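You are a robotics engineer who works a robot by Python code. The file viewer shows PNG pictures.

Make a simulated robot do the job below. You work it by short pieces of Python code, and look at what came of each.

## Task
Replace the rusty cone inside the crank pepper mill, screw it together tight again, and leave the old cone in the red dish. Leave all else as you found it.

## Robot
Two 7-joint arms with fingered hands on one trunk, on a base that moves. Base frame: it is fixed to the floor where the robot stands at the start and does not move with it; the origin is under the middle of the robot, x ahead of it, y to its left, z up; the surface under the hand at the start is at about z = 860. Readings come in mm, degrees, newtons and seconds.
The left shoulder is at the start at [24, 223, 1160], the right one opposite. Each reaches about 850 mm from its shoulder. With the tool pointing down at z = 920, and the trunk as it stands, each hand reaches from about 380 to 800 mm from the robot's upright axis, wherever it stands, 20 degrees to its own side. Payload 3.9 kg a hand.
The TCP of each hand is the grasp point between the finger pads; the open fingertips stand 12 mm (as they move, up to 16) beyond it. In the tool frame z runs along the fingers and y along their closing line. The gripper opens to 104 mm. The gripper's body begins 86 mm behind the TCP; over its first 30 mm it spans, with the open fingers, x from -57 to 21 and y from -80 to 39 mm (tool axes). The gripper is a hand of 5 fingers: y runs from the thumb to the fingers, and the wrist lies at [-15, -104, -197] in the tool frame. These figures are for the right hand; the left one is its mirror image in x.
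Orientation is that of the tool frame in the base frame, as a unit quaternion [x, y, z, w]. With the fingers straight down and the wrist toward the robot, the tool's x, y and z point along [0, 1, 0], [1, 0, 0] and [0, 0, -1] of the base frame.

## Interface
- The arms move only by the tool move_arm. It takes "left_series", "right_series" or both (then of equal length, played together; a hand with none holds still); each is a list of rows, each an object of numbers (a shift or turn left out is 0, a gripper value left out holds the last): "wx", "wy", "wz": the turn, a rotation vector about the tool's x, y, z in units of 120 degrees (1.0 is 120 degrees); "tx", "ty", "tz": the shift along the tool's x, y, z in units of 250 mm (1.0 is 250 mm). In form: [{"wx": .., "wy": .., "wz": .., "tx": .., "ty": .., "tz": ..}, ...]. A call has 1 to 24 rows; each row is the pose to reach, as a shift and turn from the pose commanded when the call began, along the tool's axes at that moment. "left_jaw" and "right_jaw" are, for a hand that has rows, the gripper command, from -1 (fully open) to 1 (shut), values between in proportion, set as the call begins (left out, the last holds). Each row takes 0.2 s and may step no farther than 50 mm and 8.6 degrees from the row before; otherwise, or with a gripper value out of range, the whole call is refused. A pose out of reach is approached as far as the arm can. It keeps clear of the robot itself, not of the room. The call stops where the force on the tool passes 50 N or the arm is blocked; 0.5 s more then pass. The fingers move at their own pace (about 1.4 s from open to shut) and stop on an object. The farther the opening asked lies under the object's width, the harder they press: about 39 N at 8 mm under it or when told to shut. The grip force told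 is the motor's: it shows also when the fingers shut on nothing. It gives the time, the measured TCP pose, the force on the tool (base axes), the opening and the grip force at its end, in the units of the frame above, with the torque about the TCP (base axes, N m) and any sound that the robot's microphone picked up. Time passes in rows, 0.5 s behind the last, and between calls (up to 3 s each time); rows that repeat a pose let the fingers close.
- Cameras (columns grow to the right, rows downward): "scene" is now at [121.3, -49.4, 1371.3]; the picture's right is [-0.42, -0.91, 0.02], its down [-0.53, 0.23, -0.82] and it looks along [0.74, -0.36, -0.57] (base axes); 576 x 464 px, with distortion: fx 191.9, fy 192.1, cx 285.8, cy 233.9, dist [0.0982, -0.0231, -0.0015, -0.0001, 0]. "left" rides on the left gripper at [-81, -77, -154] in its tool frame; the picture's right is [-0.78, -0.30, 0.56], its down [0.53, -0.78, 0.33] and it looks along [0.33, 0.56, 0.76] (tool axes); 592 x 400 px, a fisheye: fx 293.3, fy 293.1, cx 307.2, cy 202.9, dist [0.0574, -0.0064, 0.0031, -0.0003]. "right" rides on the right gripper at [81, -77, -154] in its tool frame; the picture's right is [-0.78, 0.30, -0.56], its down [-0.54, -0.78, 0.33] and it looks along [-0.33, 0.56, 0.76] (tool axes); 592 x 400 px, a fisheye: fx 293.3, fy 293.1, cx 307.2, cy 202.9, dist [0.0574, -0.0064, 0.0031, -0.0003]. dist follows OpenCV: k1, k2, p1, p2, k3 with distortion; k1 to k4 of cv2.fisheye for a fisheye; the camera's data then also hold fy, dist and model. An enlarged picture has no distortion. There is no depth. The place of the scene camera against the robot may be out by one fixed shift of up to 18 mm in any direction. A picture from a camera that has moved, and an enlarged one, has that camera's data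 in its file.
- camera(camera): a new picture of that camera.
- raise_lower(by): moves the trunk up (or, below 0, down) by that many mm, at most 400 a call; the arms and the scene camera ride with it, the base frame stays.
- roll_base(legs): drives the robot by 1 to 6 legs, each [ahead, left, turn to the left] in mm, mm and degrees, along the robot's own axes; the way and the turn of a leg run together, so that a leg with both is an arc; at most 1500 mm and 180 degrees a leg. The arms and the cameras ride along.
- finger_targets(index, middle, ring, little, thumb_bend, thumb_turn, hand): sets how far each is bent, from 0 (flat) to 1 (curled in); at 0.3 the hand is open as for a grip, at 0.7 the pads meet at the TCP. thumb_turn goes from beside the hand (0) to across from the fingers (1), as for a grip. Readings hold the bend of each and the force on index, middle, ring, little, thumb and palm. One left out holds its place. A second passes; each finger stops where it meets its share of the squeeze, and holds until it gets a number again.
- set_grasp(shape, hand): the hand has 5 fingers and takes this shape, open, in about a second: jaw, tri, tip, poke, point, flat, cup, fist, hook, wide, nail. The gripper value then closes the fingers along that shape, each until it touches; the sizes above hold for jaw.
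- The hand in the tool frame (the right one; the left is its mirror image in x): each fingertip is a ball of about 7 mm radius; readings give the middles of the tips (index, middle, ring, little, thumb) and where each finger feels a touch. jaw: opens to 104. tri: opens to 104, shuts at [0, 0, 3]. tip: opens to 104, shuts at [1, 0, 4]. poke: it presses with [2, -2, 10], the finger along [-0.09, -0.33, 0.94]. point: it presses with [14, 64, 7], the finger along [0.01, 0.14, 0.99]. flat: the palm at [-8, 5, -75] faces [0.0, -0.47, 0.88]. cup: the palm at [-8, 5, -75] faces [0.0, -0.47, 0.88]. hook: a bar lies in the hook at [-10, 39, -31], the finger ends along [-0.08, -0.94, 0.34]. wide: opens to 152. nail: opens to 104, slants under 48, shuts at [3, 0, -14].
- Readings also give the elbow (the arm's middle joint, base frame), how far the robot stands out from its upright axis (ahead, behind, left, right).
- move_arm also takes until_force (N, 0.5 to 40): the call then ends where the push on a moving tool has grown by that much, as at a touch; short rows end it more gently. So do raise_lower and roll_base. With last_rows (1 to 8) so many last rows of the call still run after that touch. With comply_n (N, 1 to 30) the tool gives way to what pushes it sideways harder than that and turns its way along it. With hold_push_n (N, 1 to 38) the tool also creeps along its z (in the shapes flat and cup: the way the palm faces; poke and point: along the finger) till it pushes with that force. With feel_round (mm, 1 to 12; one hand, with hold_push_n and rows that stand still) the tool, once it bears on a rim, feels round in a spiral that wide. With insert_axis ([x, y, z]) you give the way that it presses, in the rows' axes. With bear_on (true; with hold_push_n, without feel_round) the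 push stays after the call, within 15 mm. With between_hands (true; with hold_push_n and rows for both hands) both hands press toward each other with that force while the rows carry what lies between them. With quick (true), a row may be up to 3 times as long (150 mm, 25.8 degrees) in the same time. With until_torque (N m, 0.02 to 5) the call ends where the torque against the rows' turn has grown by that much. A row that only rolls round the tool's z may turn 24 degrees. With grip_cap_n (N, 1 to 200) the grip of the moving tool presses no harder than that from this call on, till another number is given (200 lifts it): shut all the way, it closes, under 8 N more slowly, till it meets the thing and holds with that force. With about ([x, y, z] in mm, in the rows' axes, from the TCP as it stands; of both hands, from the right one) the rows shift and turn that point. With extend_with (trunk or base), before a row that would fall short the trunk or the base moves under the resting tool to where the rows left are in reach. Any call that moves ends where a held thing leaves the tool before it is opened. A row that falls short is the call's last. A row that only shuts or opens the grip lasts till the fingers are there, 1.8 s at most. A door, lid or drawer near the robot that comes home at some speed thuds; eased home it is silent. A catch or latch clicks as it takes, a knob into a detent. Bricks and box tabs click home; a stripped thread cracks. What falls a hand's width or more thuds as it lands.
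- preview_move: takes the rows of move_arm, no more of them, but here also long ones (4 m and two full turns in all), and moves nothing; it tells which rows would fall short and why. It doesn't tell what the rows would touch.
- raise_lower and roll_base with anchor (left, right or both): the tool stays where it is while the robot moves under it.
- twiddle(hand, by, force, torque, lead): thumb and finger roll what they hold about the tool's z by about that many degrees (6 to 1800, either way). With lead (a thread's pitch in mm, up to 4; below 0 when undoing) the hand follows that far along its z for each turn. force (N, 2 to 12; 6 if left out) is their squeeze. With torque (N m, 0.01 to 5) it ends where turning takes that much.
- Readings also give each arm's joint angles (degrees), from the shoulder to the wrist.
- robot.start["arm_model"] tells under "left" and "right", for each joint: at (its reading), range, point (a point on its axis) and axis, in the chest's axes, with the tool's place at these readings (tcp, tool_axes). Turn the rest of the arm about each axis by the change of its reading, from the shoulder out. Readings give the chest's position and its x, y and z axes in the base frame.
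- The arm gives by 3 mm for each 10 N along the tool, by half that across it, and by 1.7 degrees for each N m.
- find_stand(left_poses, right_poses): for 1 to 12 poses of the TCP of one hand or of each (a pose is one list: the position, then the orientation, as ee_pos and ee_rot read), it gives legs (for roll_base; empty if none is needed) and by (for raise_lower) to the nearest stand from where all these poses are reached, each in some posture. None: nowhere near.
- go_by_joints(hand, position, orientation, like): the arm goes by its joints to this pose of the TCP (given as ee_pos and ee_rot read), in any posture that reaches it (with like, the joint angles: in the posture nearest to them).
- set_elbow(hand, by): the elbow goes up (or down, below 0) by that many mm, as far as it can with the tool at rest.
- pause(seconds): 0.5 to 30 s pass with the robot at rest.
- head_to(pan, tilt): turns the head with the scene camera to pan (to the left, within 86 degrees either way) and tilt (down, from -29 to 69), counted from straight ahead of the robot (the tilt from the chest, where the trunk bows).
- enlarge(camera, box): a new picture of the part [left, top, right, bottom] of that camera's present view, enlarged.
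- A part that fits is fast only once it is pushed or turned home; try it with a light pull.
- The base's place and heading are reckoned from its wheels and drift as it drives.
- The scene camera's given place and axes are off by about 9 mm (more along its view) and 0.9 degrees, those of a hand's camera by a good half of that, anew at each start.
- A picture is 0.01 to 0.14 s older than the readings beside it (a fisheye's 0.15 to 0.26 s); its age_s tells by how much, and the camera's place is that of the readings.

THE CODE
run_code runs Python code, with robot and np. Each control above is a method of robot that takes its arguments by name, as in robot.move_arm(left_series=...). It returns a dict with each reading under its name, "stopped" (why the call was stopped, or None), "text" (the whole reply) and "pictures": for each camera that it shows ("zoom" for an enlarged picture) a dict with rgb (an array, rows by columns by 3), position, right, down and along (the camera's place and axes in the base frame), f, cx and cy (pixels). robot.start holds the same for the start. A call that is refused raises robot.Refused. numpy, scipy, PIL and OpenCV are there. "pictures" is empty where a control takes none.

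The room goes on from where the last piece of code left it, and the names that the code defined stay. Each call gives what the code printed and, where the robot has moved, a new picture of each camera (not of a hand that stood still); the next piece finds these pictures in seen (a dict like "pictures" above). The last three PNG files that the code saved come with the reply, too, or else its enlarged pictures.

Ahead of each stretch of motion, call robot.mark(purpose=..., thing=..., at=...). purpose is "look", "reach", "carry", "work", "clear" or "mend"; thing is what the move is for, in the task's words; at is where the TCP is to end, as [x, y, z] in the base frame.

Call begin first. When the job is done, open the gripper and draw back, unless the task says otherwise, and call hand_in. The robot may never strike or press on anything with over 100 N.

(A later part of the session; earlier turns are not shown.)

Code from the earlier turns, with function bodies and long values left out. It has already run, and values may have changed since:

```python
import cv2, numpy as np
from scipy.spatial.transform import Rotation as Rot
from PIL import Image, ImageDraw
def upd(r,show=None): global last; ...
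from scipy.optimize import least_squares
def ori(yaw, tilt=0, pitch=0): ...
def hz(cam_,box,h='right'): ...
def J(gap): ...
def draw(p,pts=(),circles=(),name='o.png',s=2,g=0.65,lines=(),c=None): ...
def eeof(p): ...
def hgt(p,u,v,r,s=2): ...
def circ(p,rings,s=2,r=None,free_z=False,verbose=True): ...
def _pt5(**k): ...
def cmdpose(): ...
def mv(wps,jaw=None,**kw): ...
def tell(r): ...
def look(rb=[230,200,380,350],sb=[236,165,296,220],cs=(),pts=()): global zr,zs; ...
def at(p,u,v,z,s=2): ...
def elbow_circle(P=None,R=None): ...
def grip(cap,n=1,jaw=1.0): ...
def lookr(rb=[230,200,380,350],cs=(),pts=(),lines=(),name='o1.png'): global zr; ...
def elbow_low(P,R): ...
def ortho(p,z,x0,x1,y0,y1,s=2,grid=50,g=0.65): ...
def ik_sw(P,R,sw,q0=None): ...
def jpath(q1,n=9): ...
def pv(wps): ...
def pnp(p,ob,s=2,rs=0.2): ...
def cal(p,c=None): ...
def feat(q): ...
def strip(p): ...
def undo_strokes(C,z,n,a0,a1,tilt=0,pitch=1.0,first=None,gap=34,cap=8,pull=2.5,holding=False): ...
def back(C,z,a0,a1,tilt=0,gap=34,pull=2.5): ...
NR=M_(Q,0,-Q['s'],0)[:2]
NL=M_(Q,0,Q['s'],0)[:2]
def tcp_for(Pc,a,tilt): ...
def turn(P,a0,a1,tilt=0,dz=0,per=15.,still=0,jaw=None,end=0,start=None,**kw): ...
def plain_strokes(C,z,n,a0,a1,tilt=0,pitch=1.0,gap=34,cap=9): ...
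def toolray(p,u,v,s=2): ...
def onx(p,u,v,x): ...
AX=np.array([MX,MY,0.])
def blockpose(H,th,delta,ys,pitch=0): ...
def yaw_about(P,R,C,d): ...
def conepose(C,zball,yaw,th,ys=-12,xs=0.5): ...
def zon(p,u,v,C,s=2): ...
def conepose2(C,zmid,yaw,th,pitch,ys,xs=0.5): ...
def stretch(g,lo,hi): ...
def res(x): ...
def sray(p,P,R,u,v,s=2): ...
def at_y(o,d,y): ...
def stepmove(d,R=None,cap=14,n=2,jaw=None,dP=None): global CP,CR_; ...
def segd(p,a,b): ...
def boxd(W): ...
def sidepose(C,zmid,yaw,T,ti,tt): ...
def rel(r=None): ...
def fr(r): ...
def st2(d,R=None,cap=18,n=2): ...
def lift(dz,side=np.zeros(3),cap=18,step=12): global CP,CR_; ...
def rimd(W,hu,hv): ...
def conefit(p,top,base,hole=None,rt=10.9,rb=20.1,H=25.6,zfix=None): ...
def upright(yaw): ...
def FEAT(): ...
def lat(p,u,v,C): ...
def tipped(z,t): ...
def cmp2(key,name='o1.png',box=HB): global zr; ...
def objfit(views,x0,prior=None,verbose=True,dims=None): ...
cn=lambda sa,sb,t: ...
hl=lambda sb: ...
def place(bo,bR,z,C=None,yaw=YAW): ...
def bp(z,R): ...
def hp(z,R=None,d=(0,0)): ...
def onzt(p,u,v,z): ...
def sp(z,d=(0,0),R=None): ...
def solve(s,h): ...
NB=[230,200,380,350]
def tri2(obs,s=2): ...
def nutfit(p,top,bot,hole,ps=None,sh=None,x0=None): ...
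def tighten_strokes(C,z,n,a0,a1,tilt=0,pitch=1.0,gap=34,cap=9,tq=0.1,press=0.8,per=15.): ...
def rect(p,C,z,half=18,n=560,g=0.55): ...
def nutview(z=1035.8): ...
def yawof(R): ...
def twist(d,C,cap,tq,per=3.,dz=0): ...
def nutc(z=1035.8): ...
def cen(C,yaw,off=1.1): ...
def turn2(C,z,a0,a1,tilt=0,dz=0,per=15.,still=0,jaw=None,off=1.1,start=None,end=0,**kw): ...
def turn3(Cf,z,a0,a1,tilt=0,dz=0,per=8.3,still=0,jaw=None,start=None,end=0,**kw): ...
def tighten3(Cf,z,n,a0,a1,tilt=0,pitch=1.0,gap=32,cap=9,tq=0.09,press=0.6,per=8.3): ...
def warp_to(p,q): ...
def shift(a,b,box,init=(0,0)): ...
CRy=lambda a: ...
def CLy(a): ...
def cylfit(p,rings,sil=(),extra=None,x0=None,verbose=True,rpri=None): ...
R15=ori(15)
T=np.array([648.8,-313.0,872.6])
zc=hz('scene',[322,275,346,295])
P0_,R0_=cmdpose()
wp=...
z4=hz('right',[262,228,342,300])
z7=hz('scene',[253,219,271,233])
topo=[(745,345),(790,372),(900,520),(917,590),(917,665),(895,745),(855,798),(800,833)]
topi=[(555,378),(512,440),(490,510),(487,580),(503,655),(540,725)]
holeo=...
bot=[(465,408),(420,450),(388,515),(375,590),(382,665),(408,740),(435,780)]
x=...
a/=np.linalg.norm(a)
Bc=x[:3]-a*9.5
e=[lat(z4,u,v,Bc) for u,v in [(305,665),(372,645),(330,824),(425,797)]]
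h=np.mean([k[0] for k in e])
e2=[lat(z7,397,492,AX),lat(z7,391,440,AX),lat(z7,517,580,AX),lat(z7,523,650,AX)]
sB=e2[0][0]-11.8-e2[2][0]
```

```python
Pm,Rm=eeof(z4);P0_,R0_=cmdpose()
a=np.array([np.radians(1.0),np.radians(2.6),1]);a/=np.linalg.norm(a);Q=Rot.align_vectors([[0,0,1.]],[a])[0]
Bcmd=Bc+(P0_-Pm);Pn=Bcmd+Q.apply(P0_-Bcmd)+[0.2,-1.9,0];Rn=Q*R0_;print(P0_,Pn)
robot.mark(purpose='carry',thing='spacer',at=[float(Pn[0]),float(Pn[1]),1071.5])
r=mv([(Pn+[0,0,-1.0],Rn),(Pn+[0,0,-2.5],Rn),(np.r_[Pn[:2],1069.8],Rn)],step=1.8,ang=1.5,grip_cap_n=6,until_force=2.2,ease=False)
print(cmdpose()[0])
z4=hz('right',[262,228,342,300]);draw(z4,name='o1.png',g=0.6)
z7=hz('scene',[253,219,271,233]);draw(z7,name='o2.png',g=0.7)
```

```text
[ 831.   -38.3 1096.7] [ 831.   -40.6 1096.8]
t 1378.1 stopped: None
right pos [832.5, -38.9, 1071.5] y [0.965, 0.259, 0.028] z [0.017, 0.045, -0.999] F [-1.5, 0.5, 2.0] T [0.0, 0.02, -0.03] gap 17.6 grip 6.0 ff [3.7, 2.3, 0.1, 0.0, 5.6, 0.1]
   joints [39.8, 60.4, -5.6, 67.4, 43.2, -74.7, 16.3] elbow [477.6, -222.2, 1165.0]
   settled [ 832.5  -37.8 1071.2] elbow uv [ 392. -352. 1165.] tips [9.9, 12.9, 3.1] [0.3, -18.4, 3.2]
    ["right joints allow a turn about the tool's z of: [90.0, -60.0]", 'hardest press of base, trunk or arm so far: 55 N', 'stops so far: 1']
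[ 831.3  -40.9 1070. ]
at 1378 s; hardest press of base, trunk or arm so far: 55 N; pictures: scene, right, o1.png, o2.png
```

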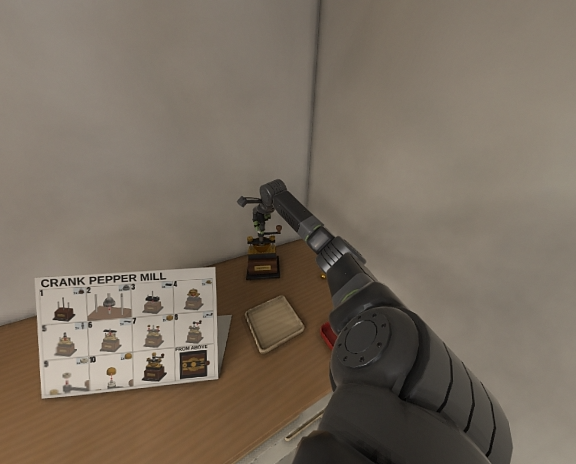

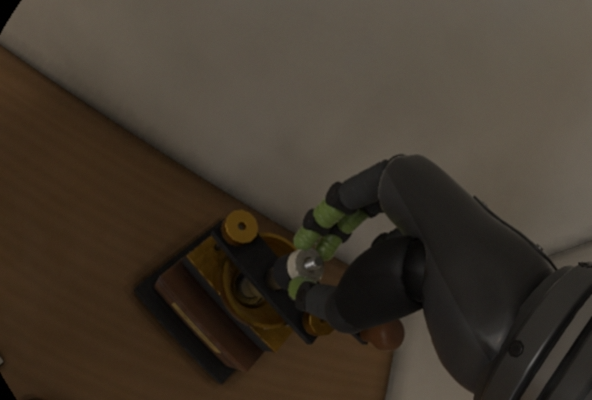

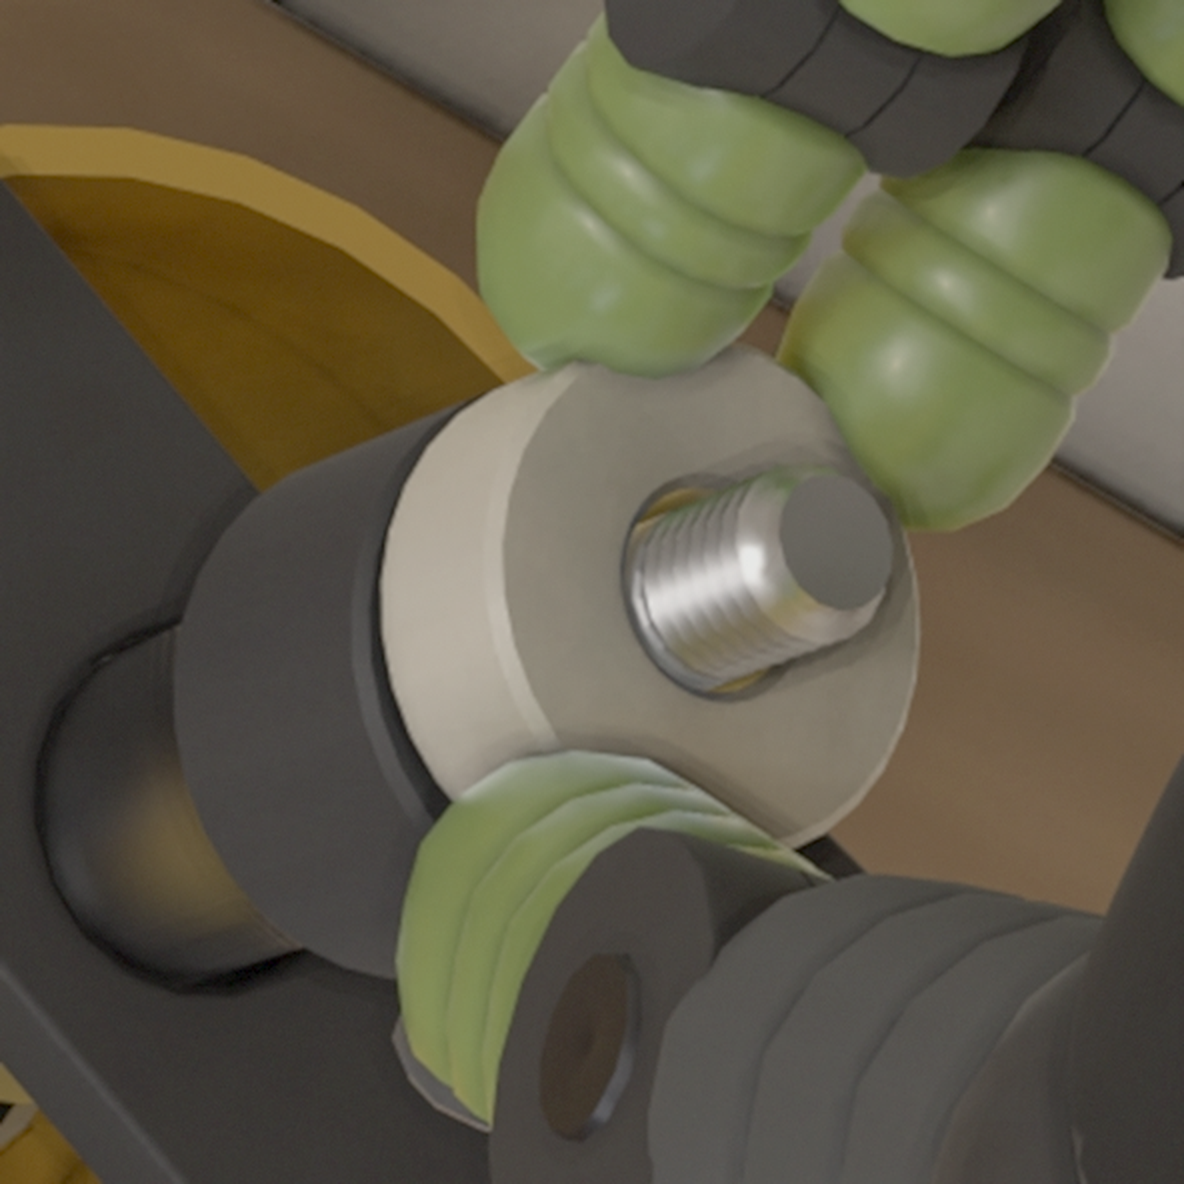

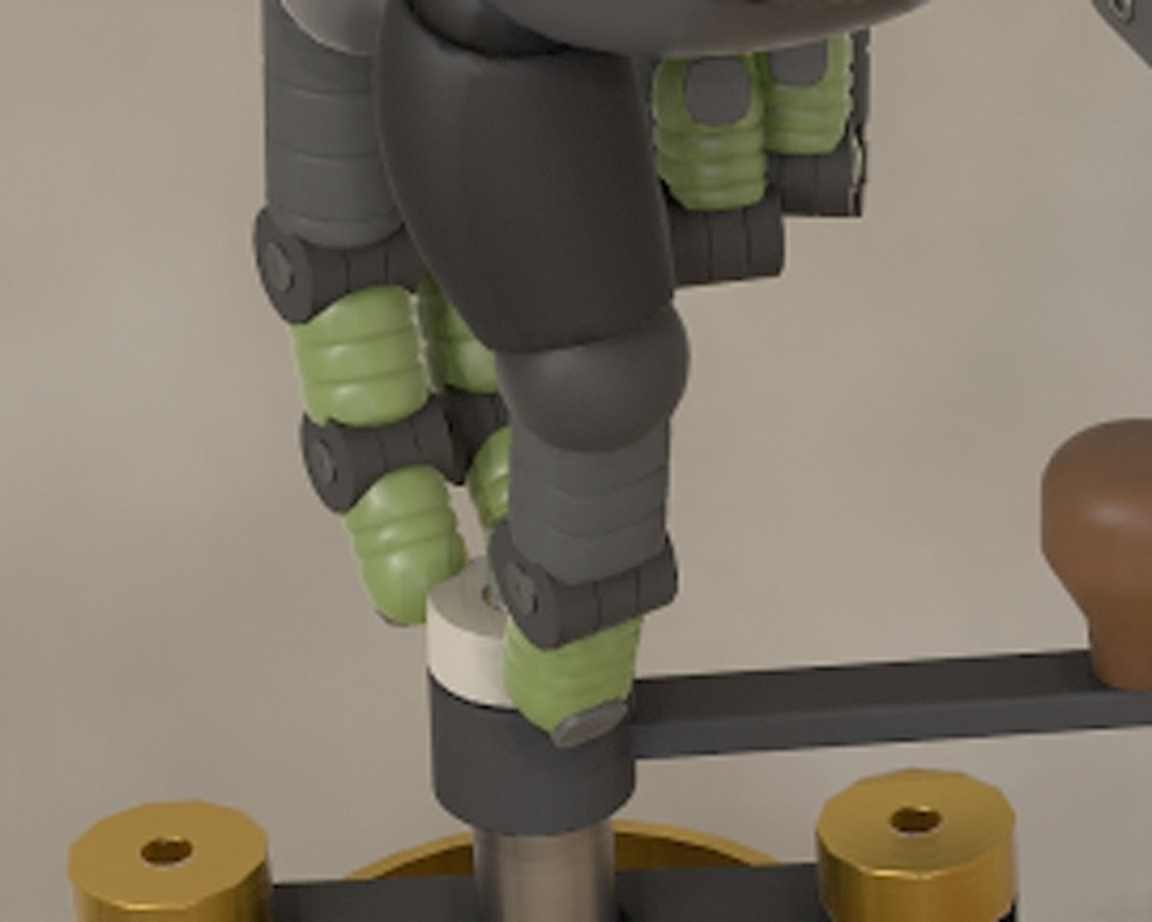

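```python
robot.mark(purpose='clear',thing='spacer',at=[810,-42,1115])
r=upd(robot.move_arm(right_series=[dict(tx=0.)],right_jaw=J(42),grip_cap_n=6))
P0_,R0_=cmdpose()
robot.mark(purpose='reach',thing='cap nut',at=[718,-297,873])
wp=[(P0_+[0,1,15],R0_),(P0_+[0,1.5,32],R15),(np.array([805,-42,1118.]),R15),(np.array([755,-95,1116.]),R15),(np.array([722,-220,1055.]),R15),(np.array([718.5,-292,965.]),R15),(np.array([718,-297,901.]),R15)]
pv(wp);r=mv(wp,step=28,grip_cap_n=200)
z6=hz('scene',[250,216,282,242]);draw(z6,name='o2.png',g=0.7)
lookr(NB,cs=[([718,-297,872.3],15),([718,-297,861],15)])
```

```text
every row is in reach
t 1385.2 stopped: None
right pos [718.1, -296.8, 901.6] y [0.965, 0.261, -0.002] z [-0.003, 0.002, -1.0] F [1.4, -0.5, -0.4] T [-0.03, -0.02, 0.03] gap 42.8 grip 0.0 ff [0.0, 0.0, 0.0, 0.1, 0.0, 0.1]
   joints [-16.0, 41.2, 57.4, 78.5, 46.7, -67.9, -17.0] elbow [321.2, -321.5, 1047.5]
   settled [ 717.8 -296.8  900.7] elbow uv [ 213. -401. 1048.] tips [8.5, 28.4, 3.5] [-0.7, -28.4, 2.6]
    ["right joints allow a turn about the tool's z of: [150.0, -70.0]", 'hardest press of base, trunk or arm so far: 55 N', 'stops so far: 1']
at 1385 s; hardest press of base, trunk or arm so far: 55 N; pictures: scene, right, o2.png, o1.png
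```

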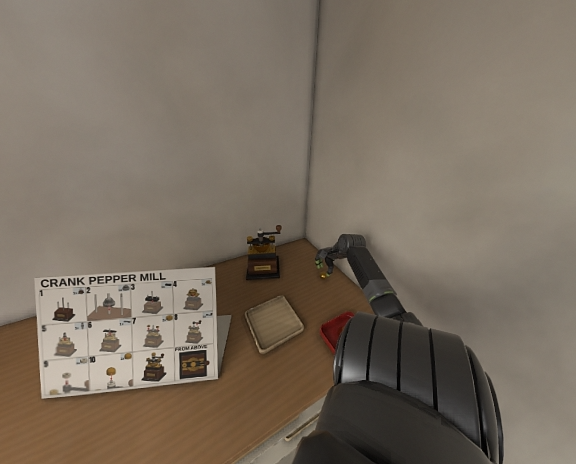

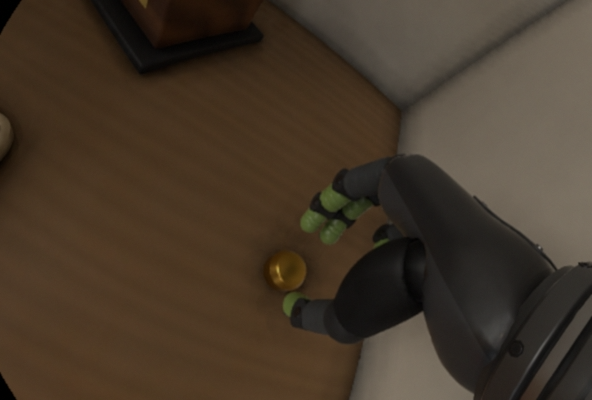

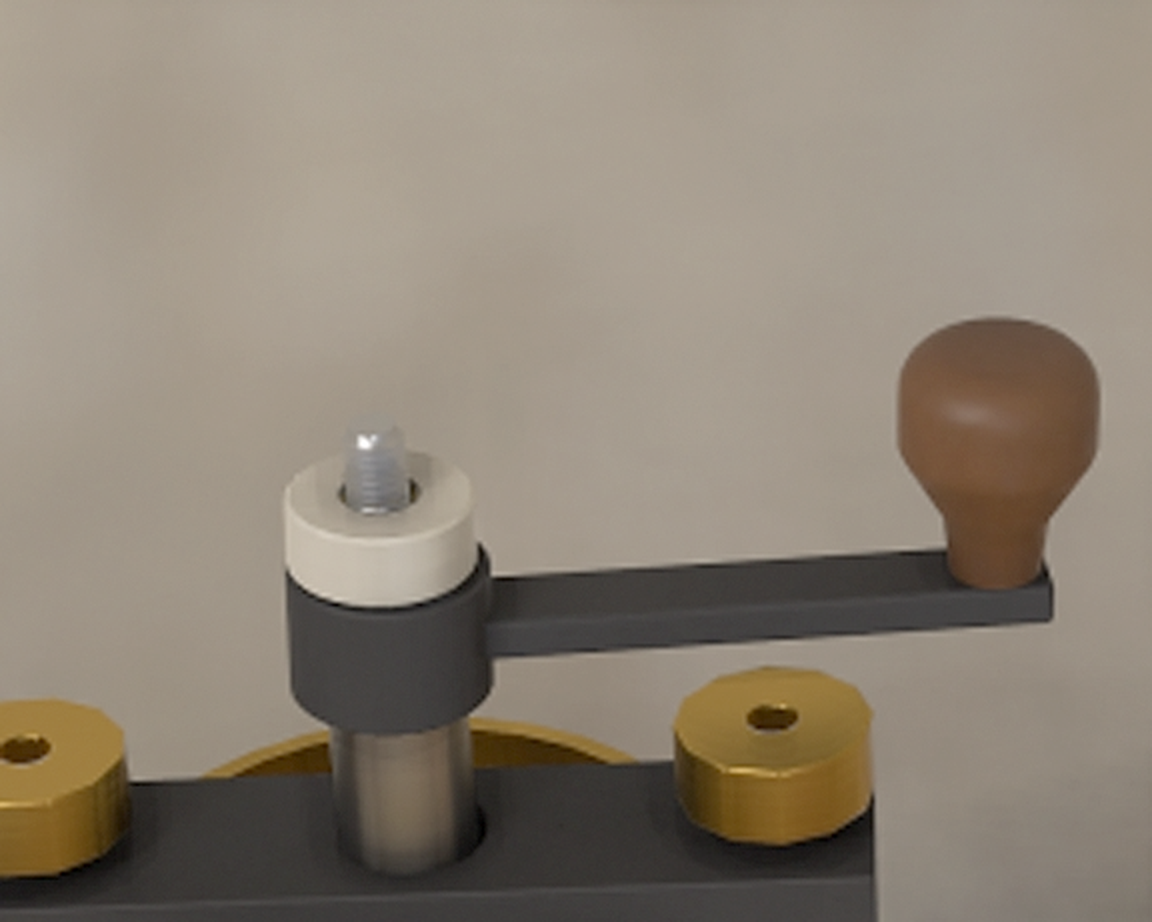

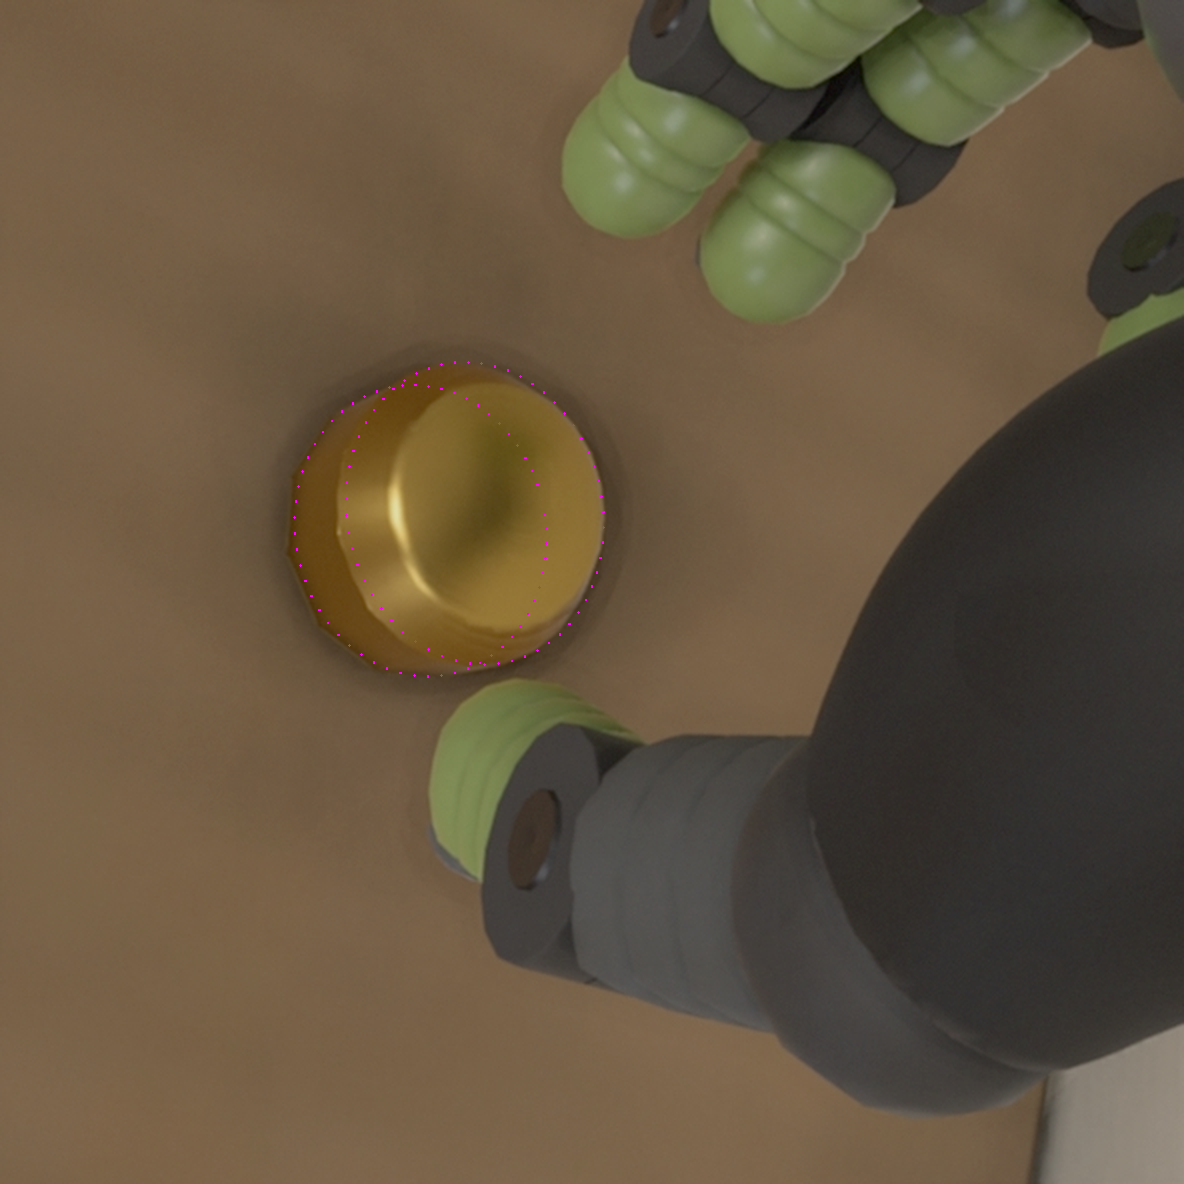

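```python
T=np.array([717.7,-296.8,872.2])
r=mv([(T,R15)],step=6,until_force=3)
nutc(872.3).resize((900,900),Image.LANCZOS).save('o1.png')
```

```text
t 1387.1 stopped: None
right pos [717.9, -296.7, 871.3] y [0.965, 0.261, -0.002] z [-0.003, 0.002, -1.0] F [0.0, -0.1, 0.4] T [-0.04, 0.04, -0.03] gap 42.8 grip 0.1 ff [0.1, 0.1, 0.0, 0.0, 0.0, 0.0]
   joints [-15.2, 39.6, 55.8, 75.3, 46.5, -64.1, -19.3] elbow [316.7, -315.6, 1038.3]
   settled [ 716.9 -296.6  872.2] elbow uv [ 211. -394. 1038.] tips [8.5, 28.4, 3.5] [-0.7, -28.4, 2.6]
    ["right joints allow a turn about the tool's z of: [140.0, -60.0]", 'hardest press of base, trunk or arm so far: 55 N', 'stops so far: 1']
tips [8.5, 28.4, 3.5] [-0.7, -28.4, 2.6] P [ 716.9 -296.6  872.2]
at 1387 s; hardest press of base, trunk or arm so far: 55 N; pictures: scene, right, o1.png
```

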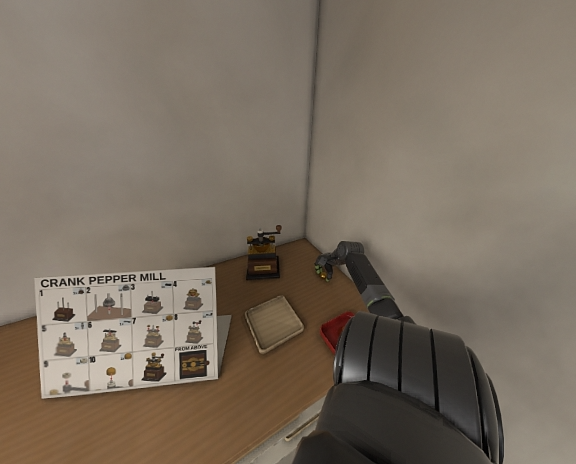

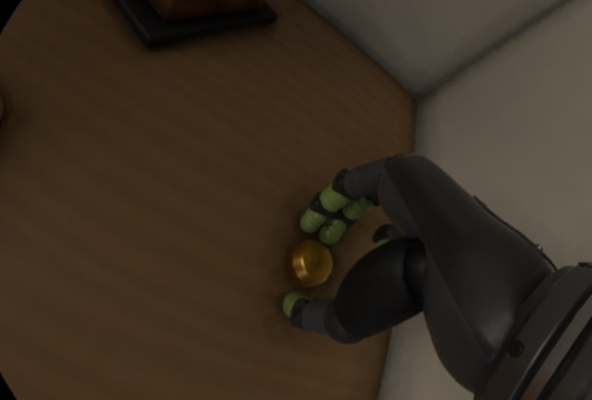

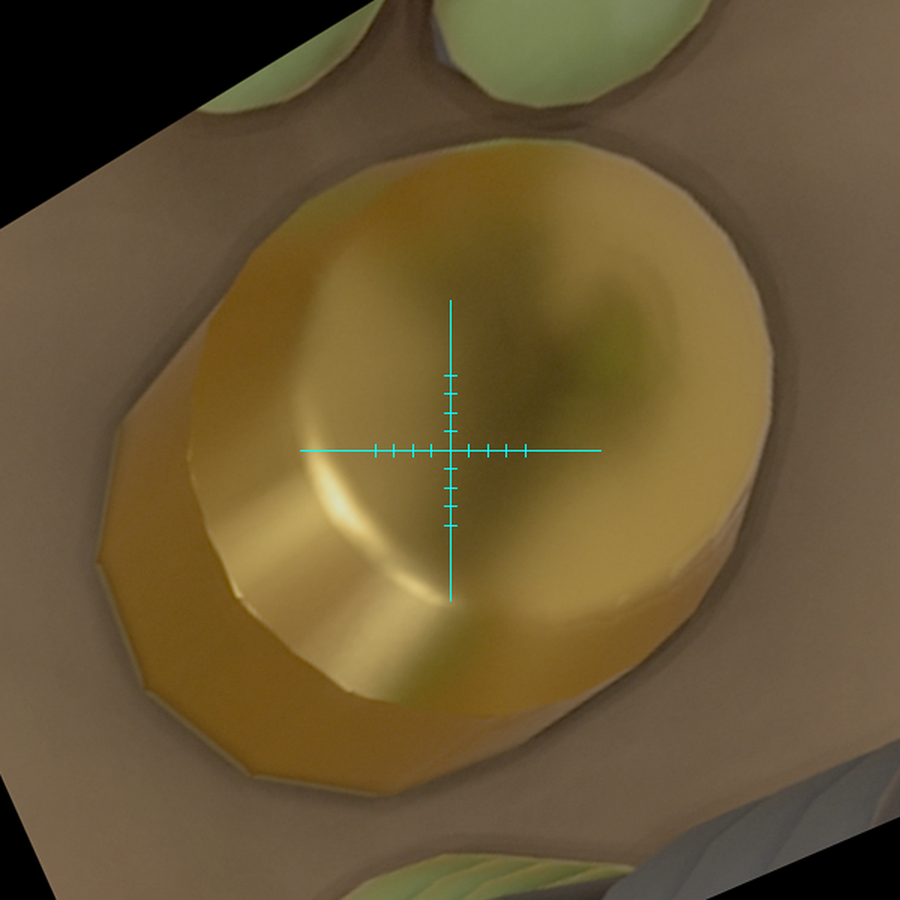

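```python
r=grip(10,n=3)
z0cap=hz('right',[262,228,342,300])
robot.mark(purpose='carry',thing='cap nut',at=[831,-38.6,1097.5])
P0_,R0_=cmdpose();R50=ori(50)
wp=[(P0_+[0,0,15],R0_),(np.array([717,-280,965.]),R15),(np.array([725,-190,1068.]),ori(20)),(np.array([760,-85,1116.]),ori(32)),(np.array([810,-43,1120.]),ori(44)),(np.array([830.5,-38.6,1110.]),R50),(np.array([830.8,-38.6,1097.5]),R50)]
pv(wp);r=mv(wp,step=26,grip_cap_n=10)
z4=hz('right',[262,228,342,300]);draw(z4,name='o1.png',g=0.6)
z7=hz('scene',[253,219,271,233]);draw(z7,name='o2.png',g=0.7);draw(z0cap,name='o3.png',g=0.6)
```

```text
t 1388.8 stopped: None
right pos [717.8, -296.9, 871.4] y [0.965, 0.261, -0.002] z [-0.003, 0.002, -1.0] F [0.1, 0.5, -0.4] T [0.05, 0.0, 0.0] gap 26.3 grip 8.1 ff [2.7, 3.4, 0.0, 0.1, 5.4, 0.1]
   joints [-15.2, 39.6, 55.8, 75.3, 46.5, -64.1, -19.3] elbow [316.7, -315.6, 1038.3]
   settled [ 717.  -296.8  872.4] tips [8.0, 19.1, 4.6] [-0.6, -19.2, 2.2]
    ["right joints allow a turn about the tool's z of: [140.0, -60.0]", 'hardest press of base, trunk or arm so far: 55 N', 'stops so far: 1']
    touch [[5.9, 15.3, 2.8], [-6.4, 15.1, 3.1], None, None, [-0.7, -13.0, 2.1]] tips [[8.0, 19.1, 4.6], [-8.6, 19.8, 4.0], [-25.1, -6.2, -61.0], [-35.4, -7.1, -67.4], [-0.6, -19.2, 2.2]]
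every row is in reach
t 1393.2 stopped: None
right pos [831.4, -40.2, 1098.5] y [0.643, 0.766, 0.001] z [0.002, -0.001, -1.0] F [0.3, 0.5, -1.0] T [-0.01, -0.03, 0.0] gap 22.5 grip 10.2 ff [4.6, 5.1, 0.1, 0.1, 8.7, 0.1]
   joints [56.0, 60.9, -11.9, 49.6, 63.2, -79.3, -30.5] elbow [494.8, -202.2, 1199.5]
   settled [ 832.1  -38.9 1097.1] elbow uv [ 414. -338. 1200.] tips [9.2, 18.9, 4.1] [0.2, -18.8, 3.4]
    ["right joints allow a turn about the tool's z of: [120.0, -20.0]", 'hardest press of base, trunk or arm so far: 55 N', 'stops so far: 1']
at 1393 s; hardest press of base, trunk or arm so far: 55 N; pictures: scene, right, o1.png, o2.png, o3.png
```

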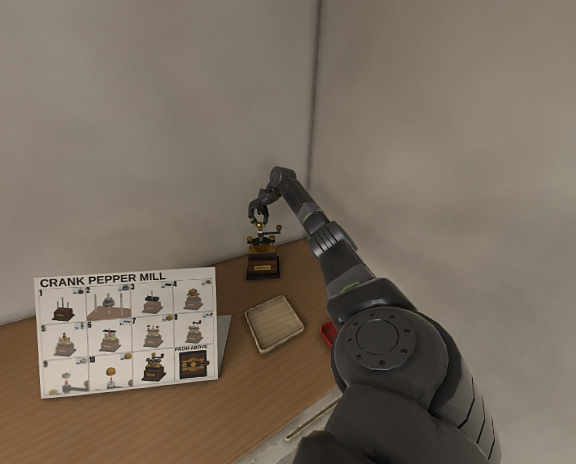

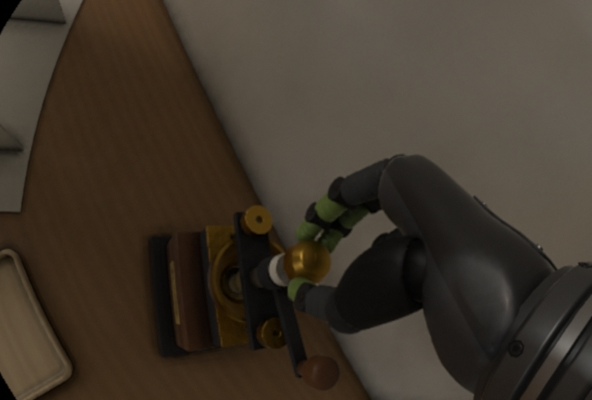

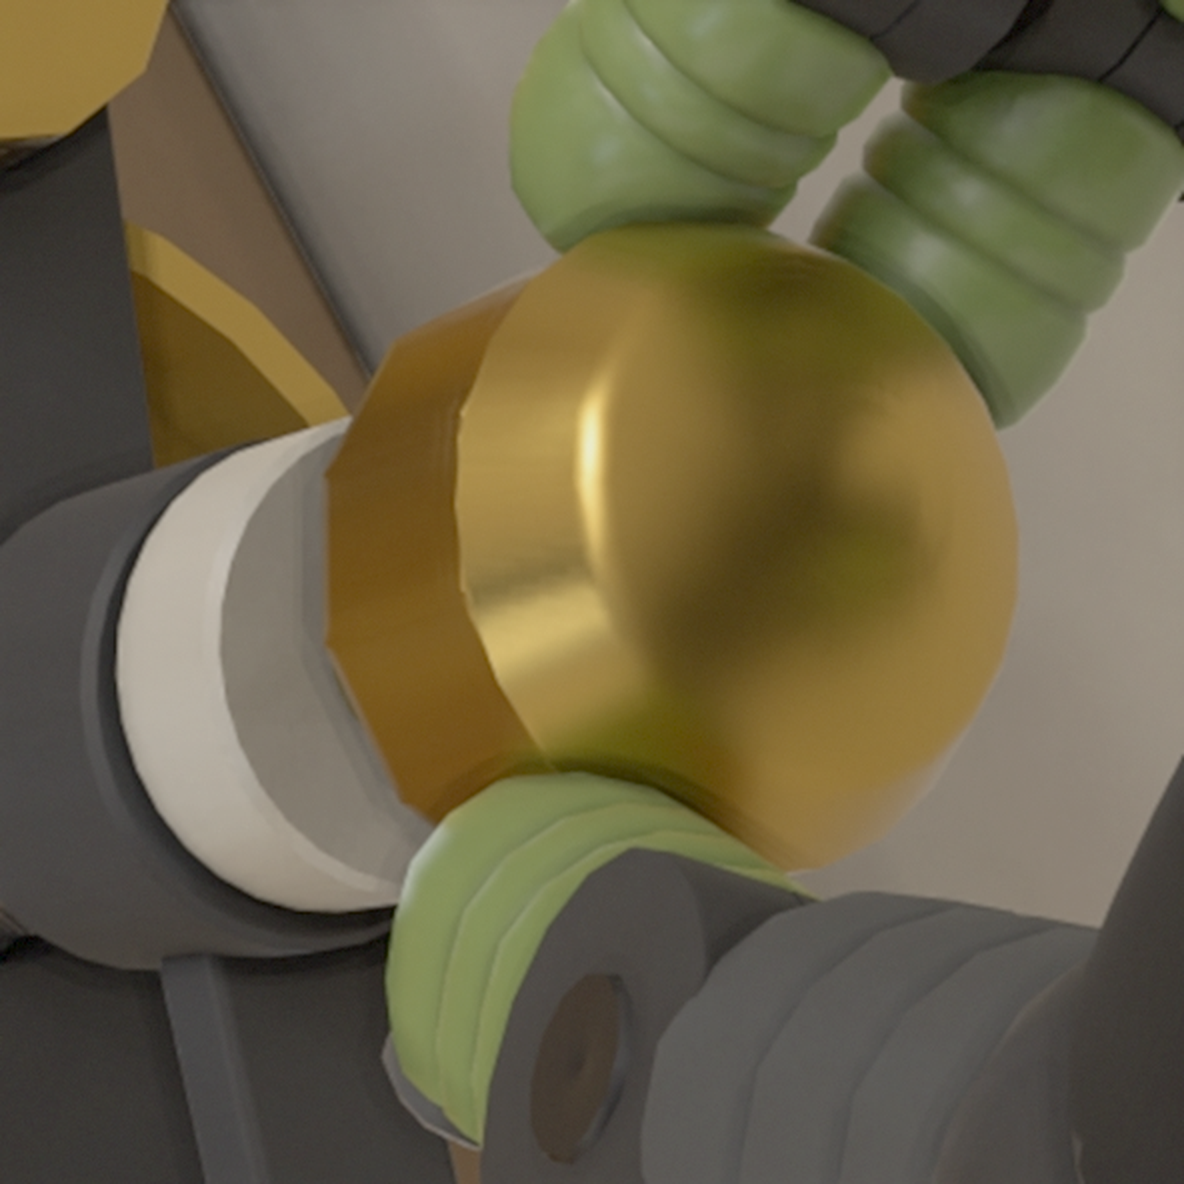

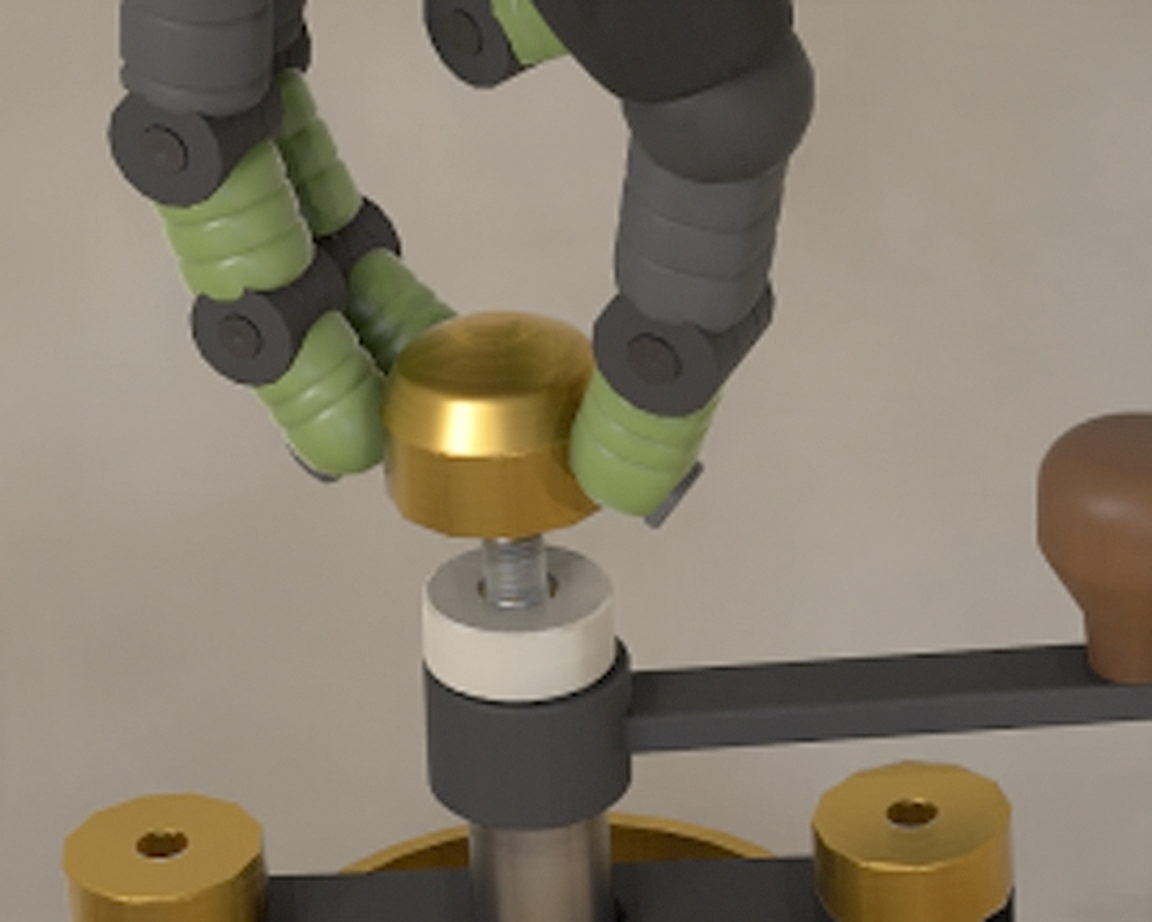

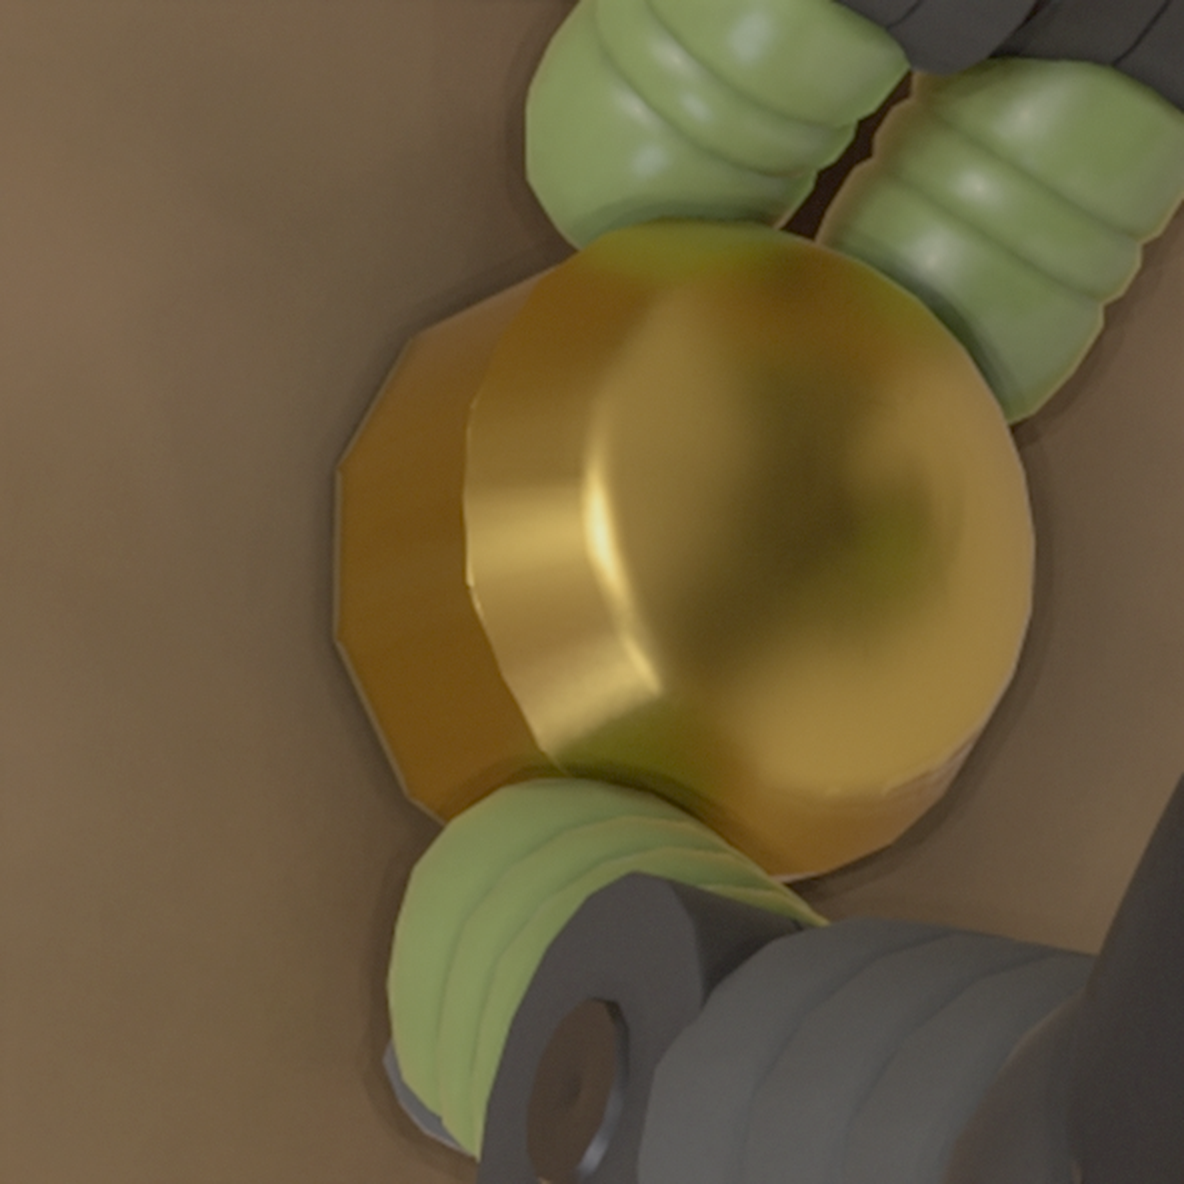

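```python
def ring2(views,r0,x0,rs=0.15):
    def res(x):
        out=[]
        for p,L in views:
            for u,v in L:
                X=at(p,u,v,x[2]);out.append((np.hypot(*(X[:2]-x[:2]))-x[3])/(0.08 if p['cam']=='right' else 0.15))
        return np.r_[out,(x[3]-r0)/rs]
    f=least_squares(res,np.r_[x0,r0],loss='soft_l1');print(np.round(f.x,2).tolist(),'rms',round(float(np.sqrt((f.fun**2).mean())),2));return f.x
capH=[(394,345),(326,474),(326,642),(402,800)];capS=[(386,476),(402,514),(448,535),(510,539),(565,530),(600,511)]
xc=ring2([(z4,capH),(z7,capS)],15.4,[831,-38,1086],rs=0.5)
spH=[(300,437),(250,485),(220,560),(213,650),(228,745),(262,825),(320,878),(380,900)];spS=[(422,594),(432,570),(460,552),(560,549),(595,565),(612,592),(600,613),(565,628),(520,633),(470,627),(435,612)]
xs=ring2([(z4,spH),(z7,spS)],11.7,[831,-38,1070])
sbH=[(235,452),(175,495),(130,580),(117,680),(135,770),(185,852),(250,895),(320,912)];sbS=[(426,662),(445,685),(480,698),(525,701),(570,694),(602,677)]
xb=ring2([(z4,sbH),(z7,sbS)],11.8,[831,-38,1061])
print('rod in scene',lat(z7,515,570,AX),'spacer hole',lat(z7,517,590,AX),lat(z7,517.5,590,AX))
print('cap left edge',lat(z7,386,470,AX),'cap centre',lat(z7,503,350,AX))
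xo=circ(z0cap,[(861.2,[(412,338),(337,468),(335,640),(408,797)])]);print(cmdpose()[0],eeof(z4)[0])
```

```text
[832.73, -38.28, 1085.31, 14.83] rms 2.77
[831.64, -39.06, 1070.59, 11.94] rms 4.91
[831.89, -38.35, 1060.76, 11.89] rms 3.31
rod in scene (-1.01, [0.03, 1.0, -0.0]) spacer hole (-1.04, [0.03, 1.0, -0.0]) (-1.1, [0.03, 1.0, -0.0])
cap left edge (13.7, [0.01, 1.0, -0.0]) cap centre (-1.9, [0.03, 1.0, -0.0])
centre [ 718.1 -296.7] r [14.9] dz 0.0 rms 0.01 in tool [-0.2  1.1 11.2]
[ 830.9  -38.8 1097.5] [ 832.1  -38.9 1097.1]
at 1393 s; hardest press of base, trunk or arm so far: 55 N; pictures: scene
```

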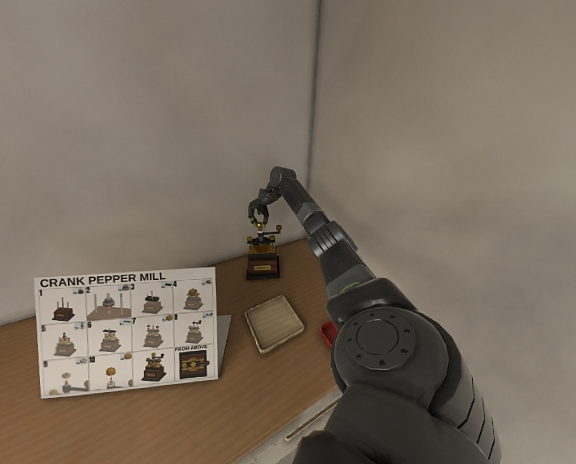

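```python
for zc_ in (1085.0,1086.0):
    circ(z4,[(zc_,capH)],r=14.9);circ(z7,[(zc_,capS)],r=14.9)
print('spacer');circ(z4,[(1060.9,sbH)],r=11.8);circ(z7,[(1060.9,sbS)],r=11.8);circ(z4,[(1070.2,spH)],r=11.7);circ(z7,[(1070.2,spS)],r=11.7)
zw_=hz('right',[225,195,305,355]);draw(zw_,name='o1.png',g=0.6,pts=[[*NL,1035.8],[*NR,1035.8]])
```

```text
centre [833. -38.] r [10.] dz 0.0 rms 0.01 in tool [-0.1  1.3 12.1]
centre [833.4 -38.9] r [10.] dz 0.0 rms 0.21 in tool [-1.   0.8 12.1]
centre [832.4 -38. ] r [10.] dz 0.0 rms 0.0 in tool [ 0.3  0.9 11.1]
centre [831.6 -38.9] r [10.] dz 0.0 rms 0.21 in tool [ 0.4 -0.3 11.1]
spacer
centre [831.6 -38.1] r [10.] dz 0.0 rms 0.19 in tool [ 0.9  0.2 36.2]
centre [831.3 -39.1] r [10.] dz 0.0 rms 0.23 in tool [ 0.5 -0.7 36.2]
centre [831.6 -38.8] r [10.] dz 0.0 rms 0.36 in tool [ 0.5 -0.3 26.9]
centre [831.9 -39. ] r [10.] dz 0.0 rms 0.65 in tool [ 0.1 -0.3 26.9]
at 1393 s; hardest press of base, trunk or arm so far: 55 N; pictures: o1.png
```

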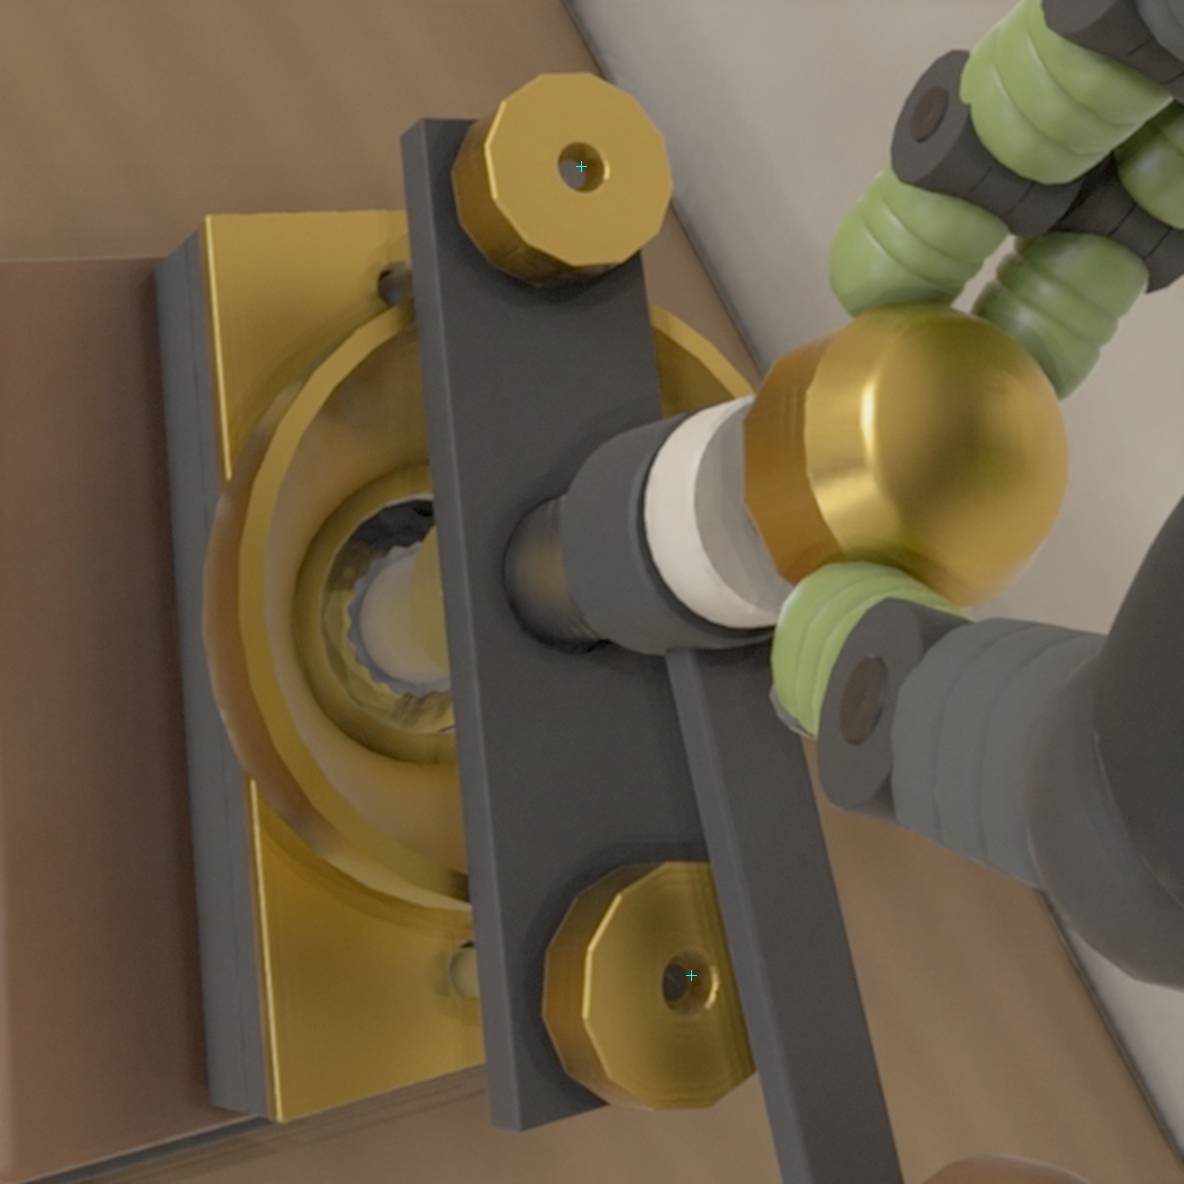

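```python
P0_,R0_=cmdpose();T1=P0_+[-1.2,-0.2,0]
robot.mark(purpose='carry',thing='cap nut',at=[float(T1[0]),float(T1[1]),1088])
r=mv([(T1+[0,0,-1.0],R0_),(np.r_[T1[:2],1085.0],R0_)],step=1.4,grip_cap_n=10,until_force=2.5)
print(cmdpose()[0])
z4=hz('right',[262,228,342,300]);draw(z4,name='o1.png',g=0.6)
z7=hz('scene',[253,219,271,233]);draw(z7,name='o2.png',g=0.7)
```

```text
t 1395.1 stopped: stopped in row 7 (right hand): the force on the tool changed by as much as was asked; the commanded pose now lies on the row's line, as far along as the tool got
right pos [830.7, -38.8, 1091.4] y [0.643, 0.766, 0.0] z [0.0, 0.0, -1.0] F [0.4, 0.2, -0.3] T [-0.01, 0.0, -0.01] gap 22.8 grip 10.0 ff [4.5, 5.3, 0.0, 0.1, 8.9, 0.0]
   joints [54.7, 61.0, -11.4, 50.3, 63.5, -78.9, -30.1] elbow [489.4, -207.0, 1200.3]
   settled [ 831.1  -38.1 1093.1] elbow uv [ 407. -341. 1200.] tips [9.2, 18.9, 4.1] [0.2, -18.8, 3.4]
    ["right joints allow a turn about the tool's z of: [120.0, -20.0]", 'hardest press of base, trunk or arm so far: 55 N', 'stops so far: 1', "stopped in row 7 (right hand): the force on the tool changed by as much as was asked; the commanded pose now lies on the row's line, as far along as the tool got"]
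[ 829.6  -39.  1092.5]
at 1395 s; hardest press of base, trunk or arm so far: 55 N; pictures: scene, right, o1.png, o2.png
```

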